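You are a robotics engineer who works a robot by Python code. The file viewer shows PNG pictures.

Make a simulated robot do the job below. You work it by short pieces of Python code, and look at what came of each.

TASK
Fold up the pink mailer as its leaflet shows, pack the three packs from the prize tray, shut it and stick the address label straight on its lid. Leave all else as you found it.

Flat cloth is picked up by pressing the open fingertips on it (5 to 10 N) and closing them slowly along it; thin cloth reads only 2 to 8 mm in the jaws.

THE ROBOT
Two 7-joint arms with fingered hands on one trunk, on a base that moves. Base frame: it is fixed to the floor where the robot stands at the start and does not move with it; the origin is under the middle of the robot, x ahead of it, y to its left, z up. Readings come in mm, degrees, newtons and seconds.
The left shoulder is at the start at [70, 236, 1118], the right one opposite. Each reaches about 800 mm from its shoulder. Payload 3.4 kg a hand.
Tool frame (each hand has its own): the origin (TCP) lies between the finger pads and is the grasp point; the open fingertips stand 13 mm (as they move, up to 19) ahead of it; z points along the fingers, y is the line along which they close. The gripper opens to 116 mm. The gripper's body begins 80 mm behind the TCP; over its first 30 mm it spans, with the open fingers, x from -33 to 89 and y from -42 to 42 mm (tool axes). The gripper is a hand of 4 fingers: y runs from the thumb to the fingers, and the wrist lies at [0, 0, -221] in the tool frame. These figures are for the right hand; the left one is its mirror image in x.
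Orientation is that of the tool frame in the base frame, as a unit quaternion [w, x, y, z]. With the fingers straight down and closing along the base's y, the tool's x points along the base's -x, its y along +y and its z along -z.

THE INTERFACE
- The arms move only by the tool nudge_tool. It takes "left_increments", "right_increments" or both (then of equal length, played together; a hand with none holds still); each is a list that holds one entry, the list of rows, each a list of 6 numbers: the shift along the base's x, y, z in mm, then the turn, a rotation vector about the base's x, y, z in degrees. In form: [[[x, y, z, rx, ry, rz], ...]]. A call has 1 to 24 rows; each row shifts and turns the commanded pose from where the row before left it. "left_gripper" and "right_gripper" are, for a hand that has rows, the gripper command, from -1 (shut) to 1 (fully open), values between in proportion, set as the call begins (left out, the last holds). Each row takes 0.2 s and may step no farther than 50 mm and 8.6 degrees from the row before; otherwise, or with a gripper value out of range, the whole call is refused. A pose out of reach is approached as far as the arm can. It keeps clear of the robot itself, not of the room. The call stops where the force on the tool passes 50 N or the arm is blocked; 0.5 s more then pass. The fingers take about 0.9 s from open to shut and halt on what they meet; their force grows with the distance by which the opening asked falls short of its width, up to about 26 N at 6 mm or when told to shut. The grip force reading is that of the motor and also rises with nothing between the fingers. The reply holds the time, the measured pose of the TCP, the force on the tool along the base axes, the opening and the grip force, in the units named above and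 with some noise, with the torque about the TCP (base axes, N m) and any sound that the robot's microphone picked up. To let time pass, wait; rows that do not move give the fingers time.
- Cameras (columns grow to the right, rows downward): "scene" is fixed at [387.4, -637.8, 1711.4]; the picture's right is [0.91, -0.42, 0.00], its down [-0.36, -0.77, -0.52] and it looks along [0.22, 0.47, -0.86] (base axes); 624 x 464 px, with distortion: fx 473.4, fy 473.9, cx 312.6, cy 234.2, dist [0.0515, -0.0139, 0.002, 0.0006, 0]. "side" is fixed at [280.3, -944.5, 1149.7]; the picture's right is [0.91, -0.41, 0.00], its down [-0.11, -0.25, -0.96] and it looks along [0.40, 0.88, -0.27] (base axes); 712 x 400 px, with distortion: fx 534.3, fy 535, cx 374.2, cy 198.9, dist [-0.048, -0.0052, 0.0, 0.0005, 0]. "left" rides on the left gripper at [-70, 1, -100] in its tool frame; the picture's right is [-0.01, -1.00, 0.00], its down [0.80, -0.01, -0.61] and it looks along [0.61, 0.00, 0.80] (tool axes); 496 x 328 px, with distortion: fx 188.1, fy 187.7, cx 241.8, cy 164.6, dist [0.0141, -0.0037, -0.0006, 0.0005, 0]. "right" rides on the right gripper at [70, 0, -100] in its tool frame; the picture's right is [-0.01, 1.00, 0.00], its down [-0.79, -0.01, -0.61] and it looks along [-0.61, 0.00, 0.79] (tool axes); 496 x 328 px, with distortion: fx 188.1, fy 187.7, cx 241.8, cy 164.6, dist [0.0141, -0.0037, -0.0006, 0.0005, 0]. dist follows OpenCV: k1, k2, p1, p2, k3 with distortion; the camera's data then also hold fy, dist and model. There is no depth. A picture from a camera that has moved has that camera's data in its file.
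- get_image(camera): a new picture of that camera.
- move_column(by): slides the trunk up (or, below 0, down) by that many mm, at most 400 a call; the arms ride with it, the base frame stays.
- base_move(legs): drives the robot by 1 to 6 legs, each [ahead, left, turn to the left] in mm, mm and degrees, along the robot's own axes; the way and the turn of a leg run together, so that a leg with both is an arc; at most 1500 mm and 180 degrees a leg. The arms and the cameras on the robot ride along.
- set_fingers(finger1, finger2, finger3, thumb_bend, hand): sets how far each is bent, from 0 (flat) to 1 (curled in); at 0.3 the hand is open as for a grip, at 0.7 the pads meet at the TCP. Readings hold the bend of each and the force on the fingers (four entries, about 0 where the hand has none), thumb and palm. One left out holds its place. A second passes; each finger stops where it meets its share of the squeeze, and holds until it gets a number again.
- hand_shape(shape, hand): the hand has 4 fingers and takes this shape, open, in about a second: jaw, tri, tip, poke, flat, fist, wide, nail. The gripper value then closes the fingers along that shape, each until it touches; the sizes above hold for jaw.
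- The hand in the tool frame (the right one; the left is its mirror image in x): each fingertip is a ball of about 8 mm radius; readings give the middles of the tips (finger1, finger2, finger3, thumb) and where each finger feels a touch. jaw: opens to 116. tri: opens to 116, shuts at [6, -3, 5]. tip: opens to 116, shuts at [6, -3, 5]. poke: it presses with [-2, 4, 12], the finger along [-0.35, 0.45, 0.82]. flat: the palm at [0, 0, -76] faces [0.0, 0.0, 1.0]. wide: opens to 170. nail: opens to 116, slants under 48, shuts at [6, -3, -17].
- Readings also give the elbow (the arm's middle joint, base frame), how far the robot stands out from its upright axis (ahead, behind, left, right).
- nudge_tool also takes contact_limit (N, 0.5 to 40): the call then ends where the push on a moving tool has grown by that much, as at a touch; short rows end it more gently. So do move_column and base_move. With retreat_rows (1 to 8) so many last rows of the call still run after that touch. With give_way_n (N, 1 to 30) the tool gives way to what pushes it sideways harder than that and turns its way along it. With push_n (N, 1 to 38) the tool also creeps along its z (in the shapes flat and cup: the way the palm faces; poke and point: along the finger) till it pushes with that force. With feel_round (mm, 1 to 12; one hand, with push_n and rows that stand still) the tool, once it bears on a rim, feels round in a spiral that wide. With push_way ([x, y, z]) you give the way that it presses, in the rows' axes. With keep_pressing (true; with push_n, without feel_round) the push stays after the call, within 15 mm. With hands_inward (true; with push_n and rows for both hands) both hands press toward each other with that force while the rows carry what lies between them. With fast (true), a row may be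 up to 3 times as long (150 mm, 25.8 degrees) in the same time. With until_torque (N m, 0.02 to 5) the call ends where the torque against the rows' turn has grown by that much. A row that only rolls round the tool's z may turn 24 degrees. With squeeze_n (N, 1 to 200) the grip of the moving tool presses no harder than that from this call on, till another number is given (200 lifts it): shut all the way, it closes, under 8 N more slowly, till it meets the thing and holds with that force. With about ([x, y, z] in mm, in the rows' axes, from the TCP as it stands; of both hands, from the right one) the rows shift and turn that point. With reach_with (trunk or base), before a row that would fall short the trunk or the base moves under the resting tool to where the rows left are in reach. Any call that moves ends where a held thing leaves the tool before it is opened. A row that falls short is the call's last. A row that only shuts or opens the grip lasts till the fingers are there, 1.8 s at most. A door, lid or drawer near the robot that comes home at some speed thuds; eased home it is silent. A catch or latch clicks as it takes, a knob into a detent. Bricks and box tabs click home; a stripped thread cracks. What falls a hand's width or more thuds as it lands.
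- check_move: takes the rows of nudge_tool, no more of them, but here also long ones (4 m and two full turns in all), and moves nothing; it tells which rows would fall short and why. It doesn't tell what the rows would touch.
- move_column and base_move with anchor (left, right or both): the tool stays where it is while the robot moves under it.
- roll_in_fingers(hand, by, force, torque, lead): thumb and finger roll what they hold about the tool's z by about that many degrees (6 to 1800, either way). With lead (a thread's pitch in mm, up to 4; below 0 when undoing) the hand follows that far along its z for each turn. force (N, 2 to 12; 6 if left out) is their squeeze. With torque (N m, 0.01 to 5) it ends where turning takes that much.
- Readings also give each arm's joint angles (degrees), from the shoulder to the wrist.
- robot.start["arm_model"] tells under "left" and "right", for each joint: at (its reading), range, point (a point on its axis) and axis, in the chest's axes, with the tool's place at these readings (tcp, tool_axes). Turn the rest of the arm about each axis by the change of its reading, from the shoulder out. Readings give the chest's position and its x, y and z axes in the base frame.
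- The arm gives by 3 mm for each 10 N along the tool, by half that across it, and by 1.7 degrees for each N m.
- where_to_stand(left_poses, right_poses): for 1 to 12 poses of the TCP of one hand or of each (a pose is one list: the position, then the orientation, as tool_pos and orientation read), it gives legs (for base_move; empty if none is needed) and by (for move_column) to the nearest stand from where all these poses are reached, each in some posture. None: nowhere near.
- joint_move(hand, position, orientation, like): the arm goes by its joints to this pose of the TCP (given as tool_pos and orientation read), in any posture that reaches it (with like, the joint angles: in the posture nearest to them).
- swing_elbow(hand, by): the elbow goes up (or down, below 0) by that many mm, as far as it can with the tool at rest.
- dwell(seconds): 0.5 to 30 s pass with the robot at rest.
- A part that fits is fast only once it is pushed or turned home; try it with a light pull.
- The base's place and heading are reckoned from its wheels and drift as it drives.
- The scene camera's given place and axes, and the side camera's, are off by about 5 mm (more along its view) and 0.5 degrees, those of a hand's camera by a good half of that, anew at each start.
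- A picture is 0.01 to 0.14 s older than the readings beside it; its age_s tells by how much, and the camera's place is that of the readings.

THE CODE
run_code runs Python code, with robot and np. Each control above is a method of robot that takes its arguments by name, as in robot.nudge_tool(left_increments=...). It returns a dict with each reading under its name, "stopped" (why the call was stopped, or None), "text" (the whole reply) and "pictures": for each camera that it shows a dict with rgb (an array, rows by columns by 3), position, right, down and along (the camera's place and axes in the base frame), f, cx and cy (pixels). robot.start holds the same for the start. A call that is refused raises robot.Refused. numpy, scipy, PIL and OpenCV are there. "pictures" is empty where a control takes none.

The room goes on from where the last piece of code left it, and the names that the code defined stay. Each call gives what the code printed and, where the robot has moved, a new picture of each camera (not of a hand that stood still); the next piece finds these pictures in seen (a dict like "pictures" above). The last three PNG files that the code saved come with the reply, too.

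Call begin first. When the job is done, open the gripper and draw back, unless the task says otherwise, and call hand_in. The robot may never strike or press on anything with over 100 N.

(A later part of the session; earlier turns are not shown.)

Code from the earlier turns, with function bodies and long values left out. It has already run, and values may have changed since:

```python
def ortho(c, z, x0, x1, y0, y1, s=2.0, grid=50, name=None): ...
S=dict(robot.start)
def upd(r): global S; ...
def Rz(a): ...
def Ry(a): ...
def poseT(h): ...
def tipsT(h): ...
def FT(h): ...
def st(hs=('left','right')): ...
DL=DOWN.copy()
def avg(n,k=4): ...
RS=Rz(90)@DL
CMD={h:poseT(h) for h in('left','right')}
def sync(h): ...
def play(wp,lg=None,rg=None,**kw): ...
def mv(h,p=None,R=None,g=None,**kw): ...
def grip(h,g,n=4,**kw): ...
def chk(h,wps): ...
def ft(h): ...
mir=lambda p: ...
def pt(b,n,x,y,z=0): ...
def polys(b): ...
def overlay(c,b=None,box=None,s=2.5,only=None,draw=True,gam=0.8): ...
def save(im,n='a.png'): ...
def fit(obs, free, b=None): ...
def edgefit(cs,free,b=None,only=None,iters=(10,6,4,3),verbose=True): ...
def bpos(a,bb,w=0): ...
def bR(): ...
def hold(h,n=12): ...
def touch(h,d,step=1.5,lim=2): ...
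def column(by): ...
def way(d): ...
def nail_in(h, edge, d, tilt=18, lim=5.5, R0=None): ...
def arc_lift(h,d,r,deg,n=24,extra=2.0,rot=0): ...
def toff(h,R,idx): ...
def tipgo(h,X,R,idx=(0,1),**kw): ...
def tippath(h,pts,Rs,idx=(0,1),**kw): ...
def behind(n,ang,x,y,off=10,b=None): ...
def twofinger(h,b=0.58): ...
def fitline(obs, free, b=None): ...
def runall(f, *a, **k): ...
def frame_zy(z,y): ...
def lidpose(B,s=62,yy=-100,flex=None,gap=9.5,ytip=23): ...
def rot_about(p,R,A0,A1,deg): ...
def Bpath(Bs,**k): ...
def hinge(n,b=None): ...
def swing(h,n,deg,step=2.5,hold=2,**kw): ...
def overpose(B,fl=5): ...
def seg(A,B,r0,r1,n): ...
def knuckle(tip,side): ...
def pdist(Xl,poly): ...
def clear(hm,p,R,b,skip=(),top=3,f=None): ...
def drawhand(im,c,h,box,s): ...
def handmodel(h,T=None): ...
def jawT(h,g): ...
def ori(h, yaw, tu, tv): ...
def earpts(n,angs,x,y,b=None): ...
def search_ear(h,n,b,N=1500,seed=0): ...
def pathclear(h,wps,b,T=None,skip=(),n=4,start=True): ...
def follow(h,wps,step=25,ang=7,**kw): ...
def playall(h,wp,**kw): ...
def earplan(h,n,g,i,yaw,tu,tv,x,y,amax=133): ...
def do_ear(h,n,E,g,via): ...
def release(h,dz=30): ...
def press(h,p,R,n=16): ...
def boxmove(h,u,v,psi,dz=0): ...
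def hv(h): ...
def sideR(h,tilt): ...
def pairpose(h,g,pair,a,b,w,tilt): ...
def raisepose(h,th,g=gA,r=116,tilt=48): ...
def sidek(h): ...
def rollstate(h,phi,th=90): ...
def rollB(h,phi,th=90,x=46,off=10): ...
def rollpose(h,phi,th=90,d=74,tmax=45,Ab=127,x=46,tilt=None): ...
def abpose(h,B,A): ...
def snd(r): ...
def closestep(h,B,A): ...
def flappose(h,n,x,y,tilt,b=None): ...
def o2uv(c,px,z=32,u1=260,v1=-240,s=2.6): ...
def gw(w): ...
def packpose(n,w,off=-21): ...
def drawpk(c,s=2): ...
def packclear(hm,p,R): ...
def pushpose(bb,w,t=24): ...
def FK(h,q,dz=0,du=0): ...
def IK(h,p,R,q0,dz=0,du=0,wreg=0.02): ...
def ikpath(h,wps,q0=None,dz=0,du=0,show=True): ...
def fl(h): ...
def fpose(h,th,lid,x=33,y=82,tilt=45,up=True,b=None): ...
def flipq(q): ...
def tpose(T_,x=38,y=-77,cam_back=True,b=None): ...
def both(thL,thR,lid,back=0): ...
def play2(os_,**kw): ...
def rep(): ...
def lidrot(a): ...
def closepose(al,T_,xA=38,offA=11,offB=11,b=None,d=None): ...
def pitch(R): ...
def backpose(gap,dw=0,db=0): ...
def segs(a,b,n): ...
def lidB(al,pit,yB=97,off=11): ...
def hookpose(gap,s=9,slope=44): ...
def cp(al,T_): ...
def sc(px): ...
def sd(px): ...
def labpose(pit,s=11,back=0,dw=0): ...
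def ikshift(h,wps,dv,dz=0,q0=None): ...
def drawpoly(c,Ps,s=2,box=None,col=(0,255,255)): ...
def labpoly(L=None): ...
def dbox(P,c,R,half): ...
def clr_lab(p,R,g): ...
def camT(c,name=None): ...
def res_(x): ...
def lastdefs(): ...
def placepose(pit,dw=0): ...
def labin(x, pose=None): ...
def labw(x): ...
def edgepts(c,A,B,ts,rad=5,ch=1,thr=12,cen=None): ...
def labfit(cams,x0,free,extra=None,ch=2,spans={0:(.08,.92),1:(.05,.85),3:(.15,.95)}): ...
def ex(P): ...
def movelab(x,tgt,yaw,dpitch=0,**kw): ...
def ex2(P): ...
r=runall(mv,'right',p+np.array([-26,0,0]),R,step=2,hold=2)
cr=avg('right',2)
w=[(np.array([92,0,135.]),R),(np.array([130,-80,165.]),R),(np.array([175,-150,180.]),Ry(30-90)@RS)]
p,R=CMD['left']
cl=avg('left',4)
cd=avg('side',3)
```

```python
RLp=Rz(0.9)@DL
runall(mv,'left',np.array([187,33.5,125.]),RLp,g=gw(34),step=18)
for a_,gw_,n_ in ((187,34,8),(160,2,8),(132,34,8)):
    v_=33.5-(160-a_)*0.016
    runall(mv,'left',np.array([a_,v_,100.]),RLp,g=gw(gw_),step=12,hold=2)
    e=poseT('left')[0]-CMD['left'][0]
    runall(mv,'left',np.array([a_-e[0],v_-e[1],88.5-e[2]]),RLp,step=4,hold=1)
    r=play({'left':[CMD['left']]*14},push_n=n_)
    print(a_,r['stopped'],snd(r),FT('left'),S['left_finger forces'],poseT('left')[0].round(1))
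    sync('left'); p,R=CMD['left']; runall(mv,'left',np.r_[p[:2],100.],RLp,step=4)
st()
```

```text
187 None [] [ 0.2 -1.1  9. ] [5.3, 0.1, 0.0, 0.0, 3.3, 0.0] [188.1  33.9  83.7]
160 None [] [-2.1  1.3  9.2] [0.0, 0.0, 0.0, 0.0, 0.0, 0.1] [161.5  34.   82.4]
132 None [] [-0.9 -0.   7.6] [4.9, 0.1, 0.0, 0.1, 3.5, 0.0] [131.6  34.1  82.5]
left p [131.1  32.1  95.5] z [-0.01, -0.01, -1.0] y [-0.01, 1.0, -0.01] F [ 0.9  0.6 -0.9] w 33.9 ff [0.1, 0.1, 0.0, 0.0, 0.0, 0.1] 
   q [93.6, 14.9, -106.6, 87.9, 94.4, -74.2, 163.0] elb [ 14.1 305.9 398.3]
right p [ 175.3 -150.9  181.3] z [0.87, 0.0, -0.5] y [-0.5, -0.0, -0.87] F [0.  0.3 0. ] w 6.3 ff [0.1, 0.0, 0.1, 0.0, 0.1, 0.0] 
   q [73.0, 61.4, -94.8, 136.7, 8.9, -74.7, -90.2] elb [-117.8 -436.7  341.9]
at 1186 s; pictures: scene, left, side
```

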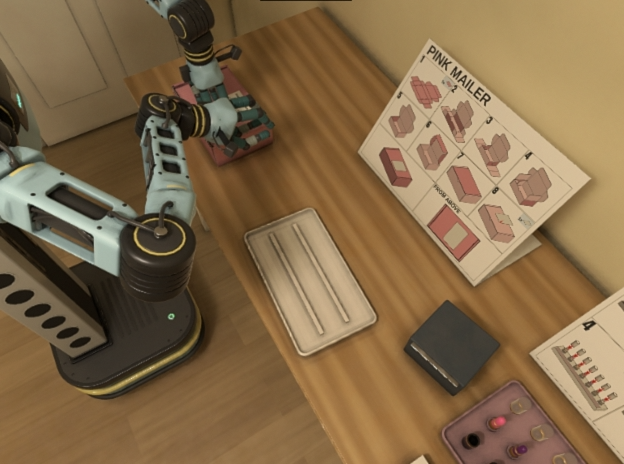

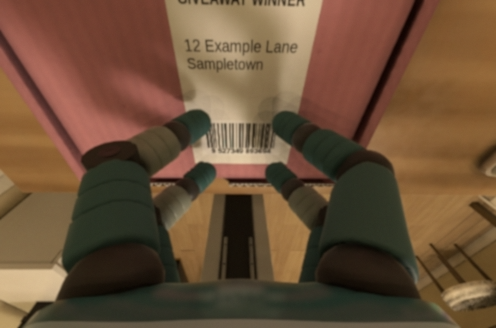

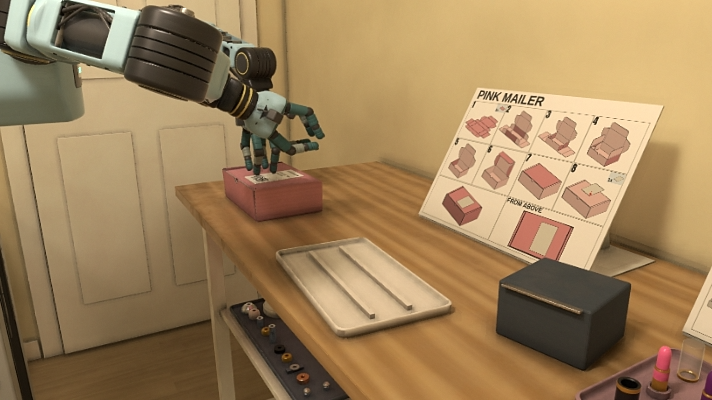

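```python
Rt=Rz(0.9)@Ry(-5)@DL
print(chk('left',[(np.array([131,32.5,100.]),Rt),(np.array([131,32.5,83.]),Rt)])[:100])
runall(mv,'left',np.array([131,32.5,100.]),Rt,step=6,ang=2,hold=2)
e=poseT('left')[0]-CMD['left'][0]
runall(mv,'left',np.array([131-e[0],32.5-e[1],87.5-e[2]]),Rt,step=4,hold=1)
r=play({'left':[CMD['left']]*14},push_n=7)
print(r['stopped'],snd(r),FT('left'),S['left_finger forces'],poseT('left')[0].round(1),tipsT('left').round(1))
sync('left'); p,R=CMD['left']; runall(mv,'left',np.r_[p[:2],105.],Rt,step=4)
runall(mv,'left',np.array([170,38,150.]),DL,step=18)
runall(mv,'left',np.array([200,50,180.]),DL,g=1,step=18,hold=4); st()
cl=avg('left',4)
im=ortho(cl,70.3,60,260,-80,190,4,name='lo.png')
x4=labfit([cl],[217,34.8,71.5,0.9,-2,0],[0,1,2,3],spans={0:(.08,.92),1:(.05,.95),2:(.08,.92),3:(.05,.95)})
b2=edgefit([cl],['u','v','psi'],only=['R','F','L','B','L2','R2'])
cd=avg('side',3); save(drawpoly(cd,[],s=7,box=(210,130,340,230)),'d.png')
```

```text
every row is in reach
left fingertips at the last pose, as now bent (base frame): [[538.0, 231.0, 87
None [] [0.  0.4 9.2] [0.0, 7.0, 1.2, 0.0, 0.0, 0.0] [129.1  32.8  81.8] [[148.3  57.2  78.5]
 [110.4  56.   75.2]
 [110.7   7.5  75.5]
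 [149.5   6.6  78.6]]
left p [200.8  49.2 179.2] z [-0.0, -0.0, -1.0] y [-0.0, 1.0, -0.0] F [-0.2  1.1  0.2] w 115.9 ff [0.1, 0.0, 0.0, 0.1, 0.1, 0.0] 
   q [98.6, 12.2, -100.5, 71.1, 100.8, -84.3, 148.3] elb [ 14.5 293.  426. ]
right p [ 175.5 -150.8  181.1] z [0.87, 0.0, -0.5] y [-0.5, -0.0, -0.87] F [-0.1 -0.1  0. ] w 6.3 ff [0.0, 0.0, 0.0, 0.0, 0.1, 0.1] 
   q [72.9, 61.3, -94.9, 136.6, 8.8, -74.6, -90.2] elb [-113.2 -434.2  341.8]
labfit 56 [215.7  34.9  71.4   0.7  -2.    0. ] med 0.1
edgefit 130 {'u': 158.5, 'v': 54.3, 'psi': 0.7} med 0.38
at 1196 s; pictures: scene, left, side, lo.png, d.png
```

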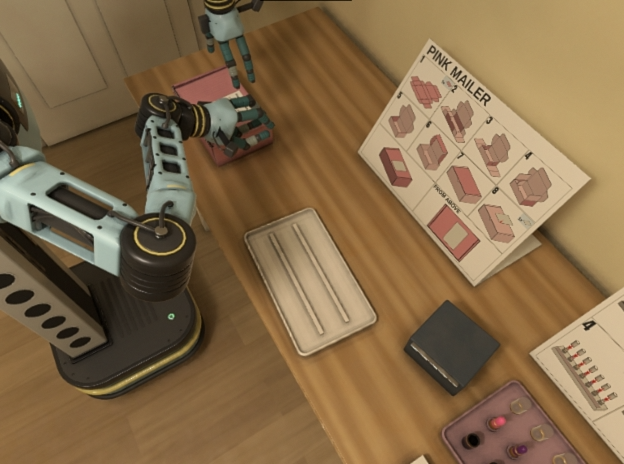

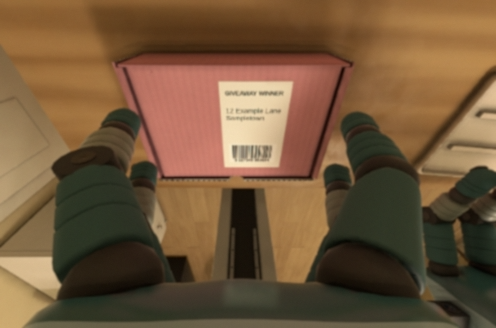

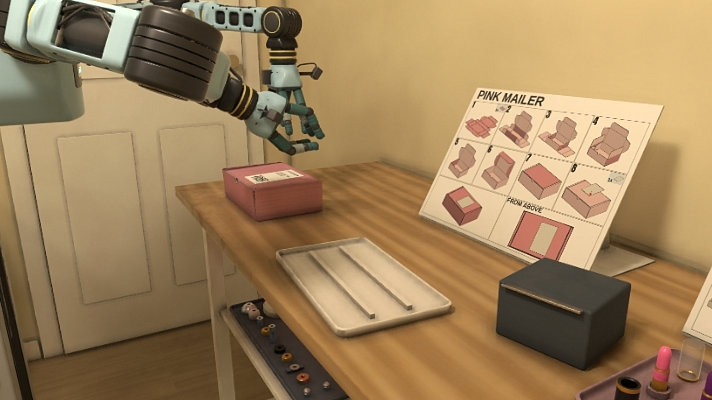

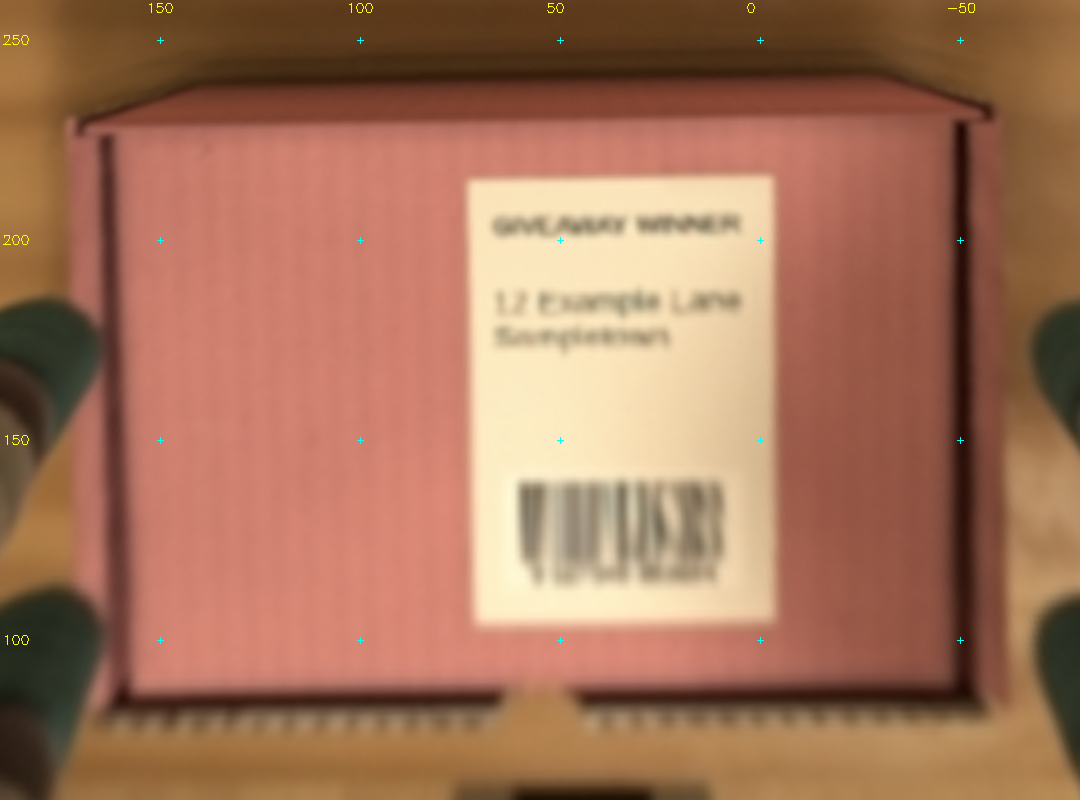

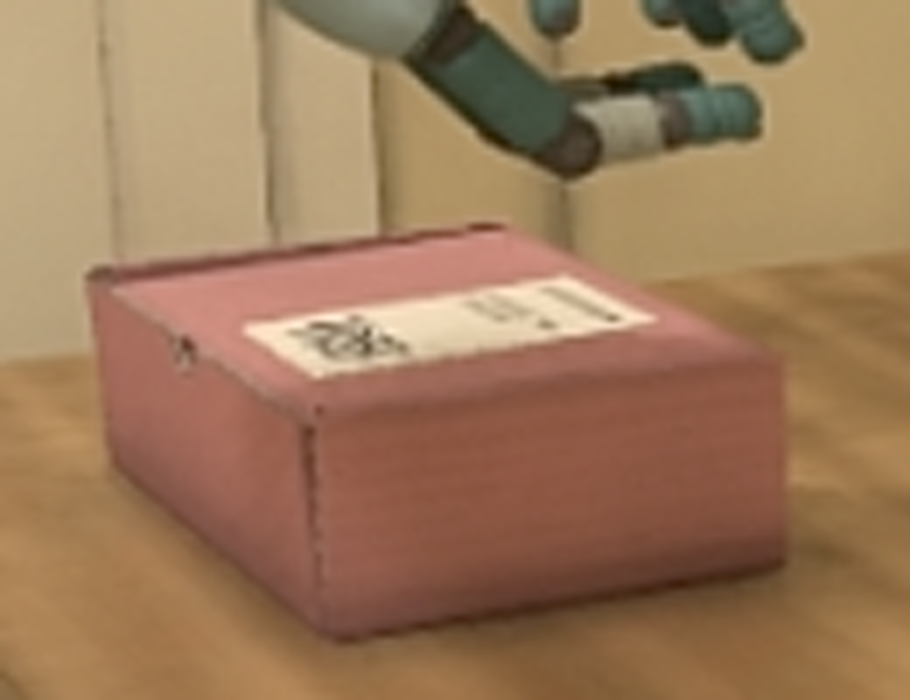

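```python
cl0=cl; pv0=poseT('left')[0].copy(); CV=CMD['left']
Rt=Rz(0.7)@Ry(-2)@DL
runall(mv,'left',np.array([160,34,125.]),Rt,g=gw(26),step=18)
runall(mv,'left',np.array([160,34,100.]),Rt,step=12,hold=2)
e=poseT('left')[0]-CMD['left'][0]
runall(mv,'left',np.array([160-e[0],34-e[1],87-e[2]]),Rt,step=4,hold=1)
r=play({'left':[CMD['left']]*10},push_n=3); print(FT('left'),poseT('left')[0].round(1))
p,R=CMD['left']
r=play({'left':[(p+np.array([0.8*k,0,0]),R) for k in range(1,6)]+[(p+np.array([4.,0,0]),R)]*3},push_n=3); print(r['stopped'],FT('left'),S['left_finger forces'],poseT('left')[0].round(1))
sync('left'); p,R=CMD['left']; runall(mv,'left',np.r_[p[:2],105.],Rt,step=4)
runall(mv,'left',*CV,g=1,step=18,hold=4)
cl=avg('left',4)
im=ortho(cl,70.3,60,260,-80,190,4,name='lo.png')
x5=labfit([cl],x4,[0,1,2,3],spans={0:(.08,.92),1:(.05,.95),2:(.08,.92),3:(.05,.95)})
b3=edgefit([cl],['u','v','psi'],only=['R','F','L','B','L2','R2'])
print('label moved',(x5-x4)[:4].round(1),'box moved',[round(b3[k]-b2[k],1) for k in ('u','v','psi')])
```

```text
[0.4 0.1 3.2] [159.7  34.8  82.6]
None [-0.5  0.2  3.7] [0.4, 1.7, 0.6, 0.0, 0.7, 0.1] [165.1  34.1  82.4]
labfit 56 [217.   34.2  71.4   0.8  -2.    0. ] med 0.06
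edgefit 132 {'u': 159.6, 'v': 53.9, 'psi': 0.9} med 0.35
label moved [ 1.3 -0.7 -0.   0.1] box moved [np.float64(1.1), np.float64(-0.4), np.float64(0.1)]
at 1207 s; pictures: scene, side, lo.png
```

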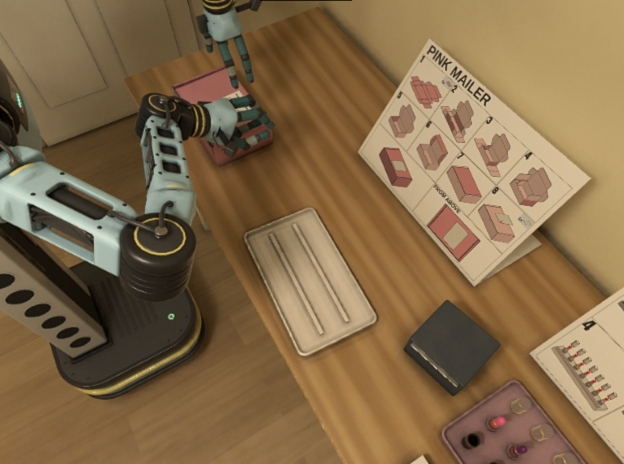

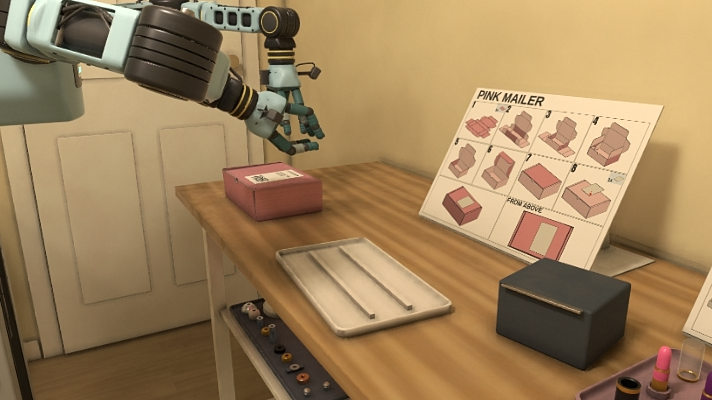

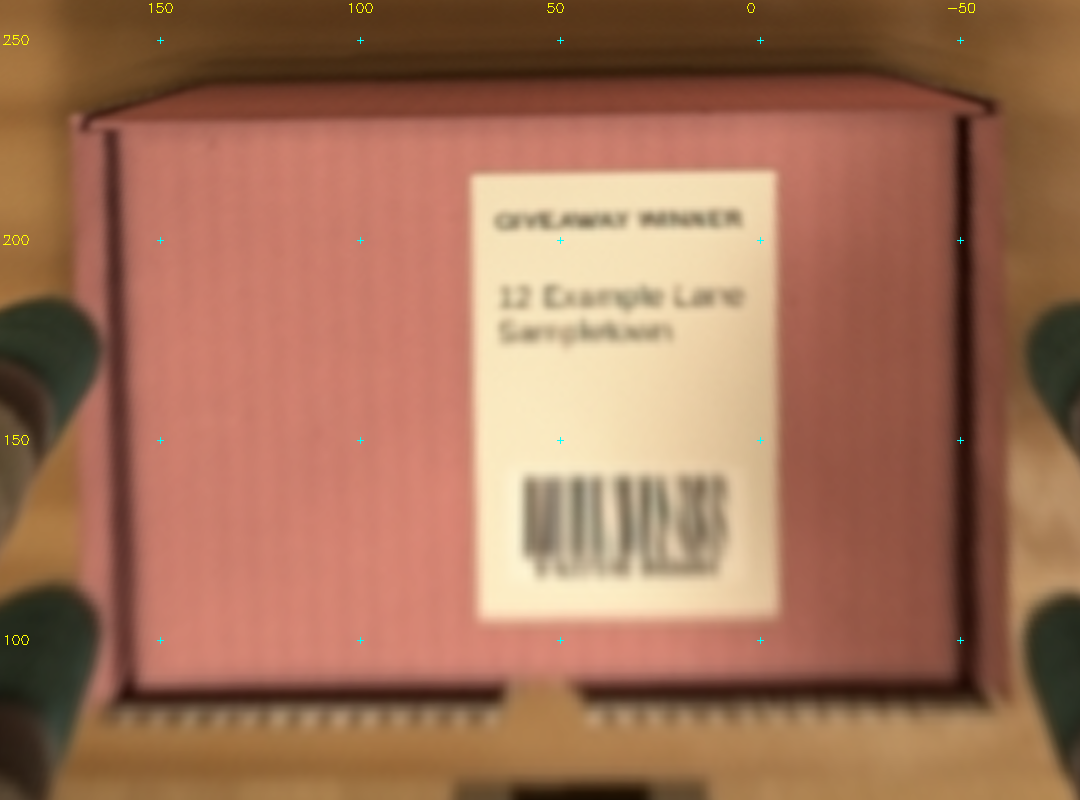

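```python
wl=[(np.array([190,170,205.]),sideR('left',15)),(np.array([150,320,235.]),sideR('left',30))]
wr=[(np.array([200,-230,205.]),Ry(55-90)@RS),(np.array([170,-300,225.]),Ry(70-90)@RS)]
print(chk('left',wl)[:160]); print(chk('right',wr)[:160])
ok=chk('left',wl).startswith('every') and chk('right',wr).startswith('every')
if ok:
    follow('left',wl,step=25,ang=6); follow('right',wr,step=20,ang=5); grip('right',1,4); grip('left',1,2)
    upd(robot.dwell(seconds=3)); st()
    cs=avg('scene',4); save(drawpoly(cs,[],s=7,box=(155,50,295,180)),'s.png')
    cd=avg('side',4); save(drawpoly(cd,[],s=7,box=(210,140,340,230)),'d.png')
```

```text
every row is in reach
left fingertips at the last pose, as now bent (base frame): [[526.0, 550.0, 998.0], [488.0, 546.0, 997.0], [501.0, 432.0, 1063.0], [539.0,
every row is in reach
right fingertips at the last pose, as now bent (base frame): [[587.0, -142.0, 1017.0], [583.0, -104.0, 1017.0], [603.0, -102.0, 1026.0], [
left p [151.5 324.4 236.3] z [0.01, -0.5, -0.87] y [-0.02, 0.87, -0.5] F [0.1 0.7 0.4] w 115.8 ff [0.0, 0.1, 0.0, 0.0, 0.0, 0.1] 
   q [92.8, 72.3, -86.5, 92.7, 118.9, -84.5, 112.3] elb [-142.2  513.5  393.3]
right p [ 171.3 -298.1  226.6] z [0.34, 0.0, -0.94] y [-0.94, -0.0, -0.34] F [-0.4  0.6  0.5] w 115.7 ff [0.1, 0.1, 0.0, 0.0, 0.0, 0.0] 
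   q [89.7, 74.2, -81.2, 112.7, 80.8, -81.8, -141.9] elb [-161.4 -462.8  392.5]
at 1219 s; pictures: scene, right, left, side, s.png, d.png
```

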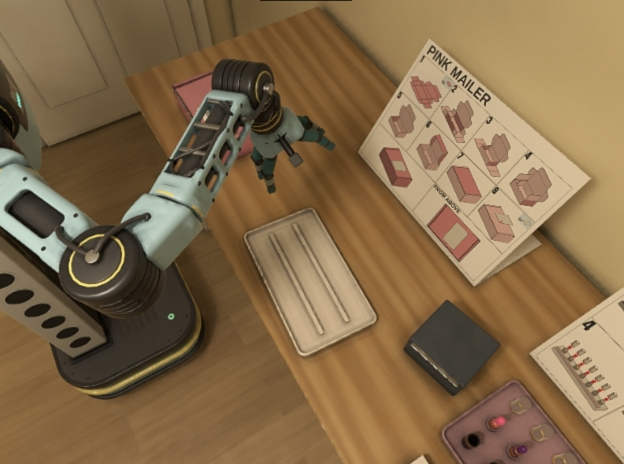

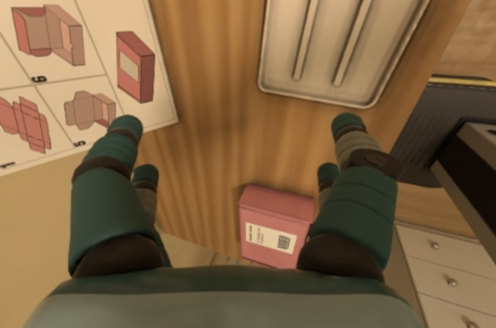

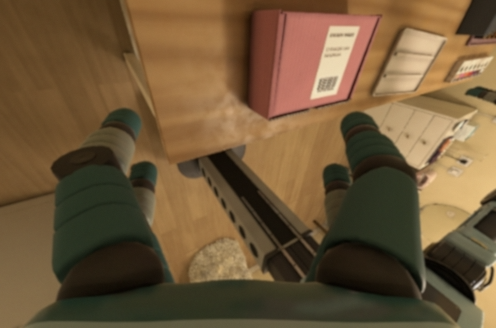

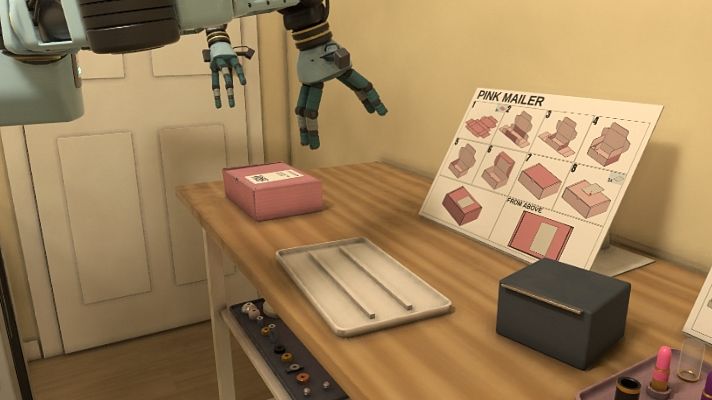

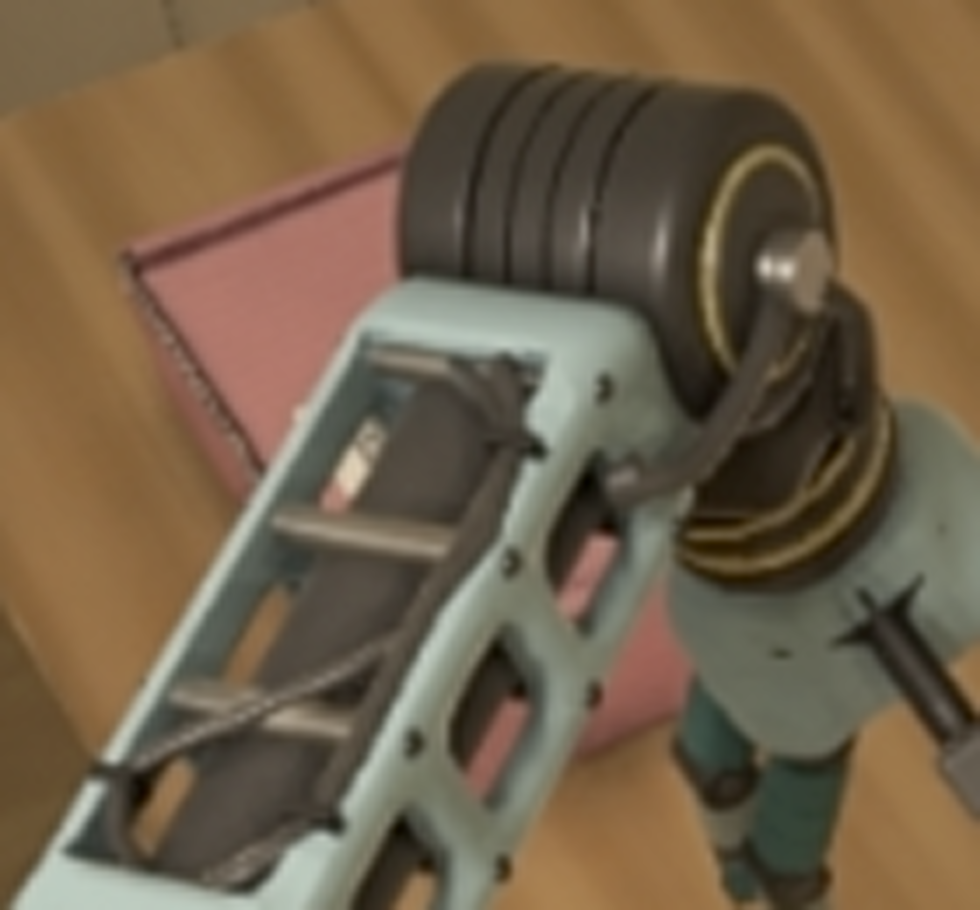

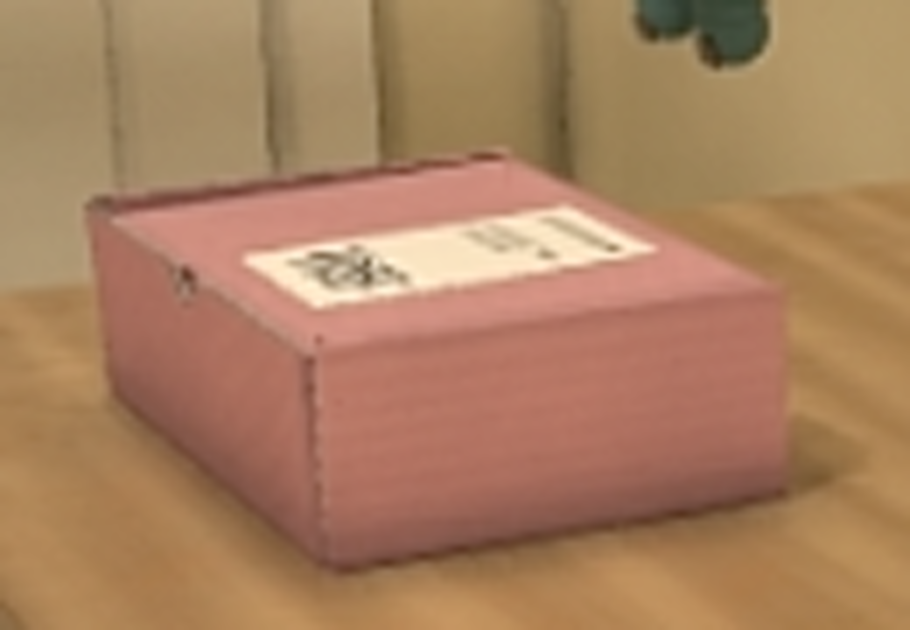

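Request:
hand_in()

```text
Handed in.
```

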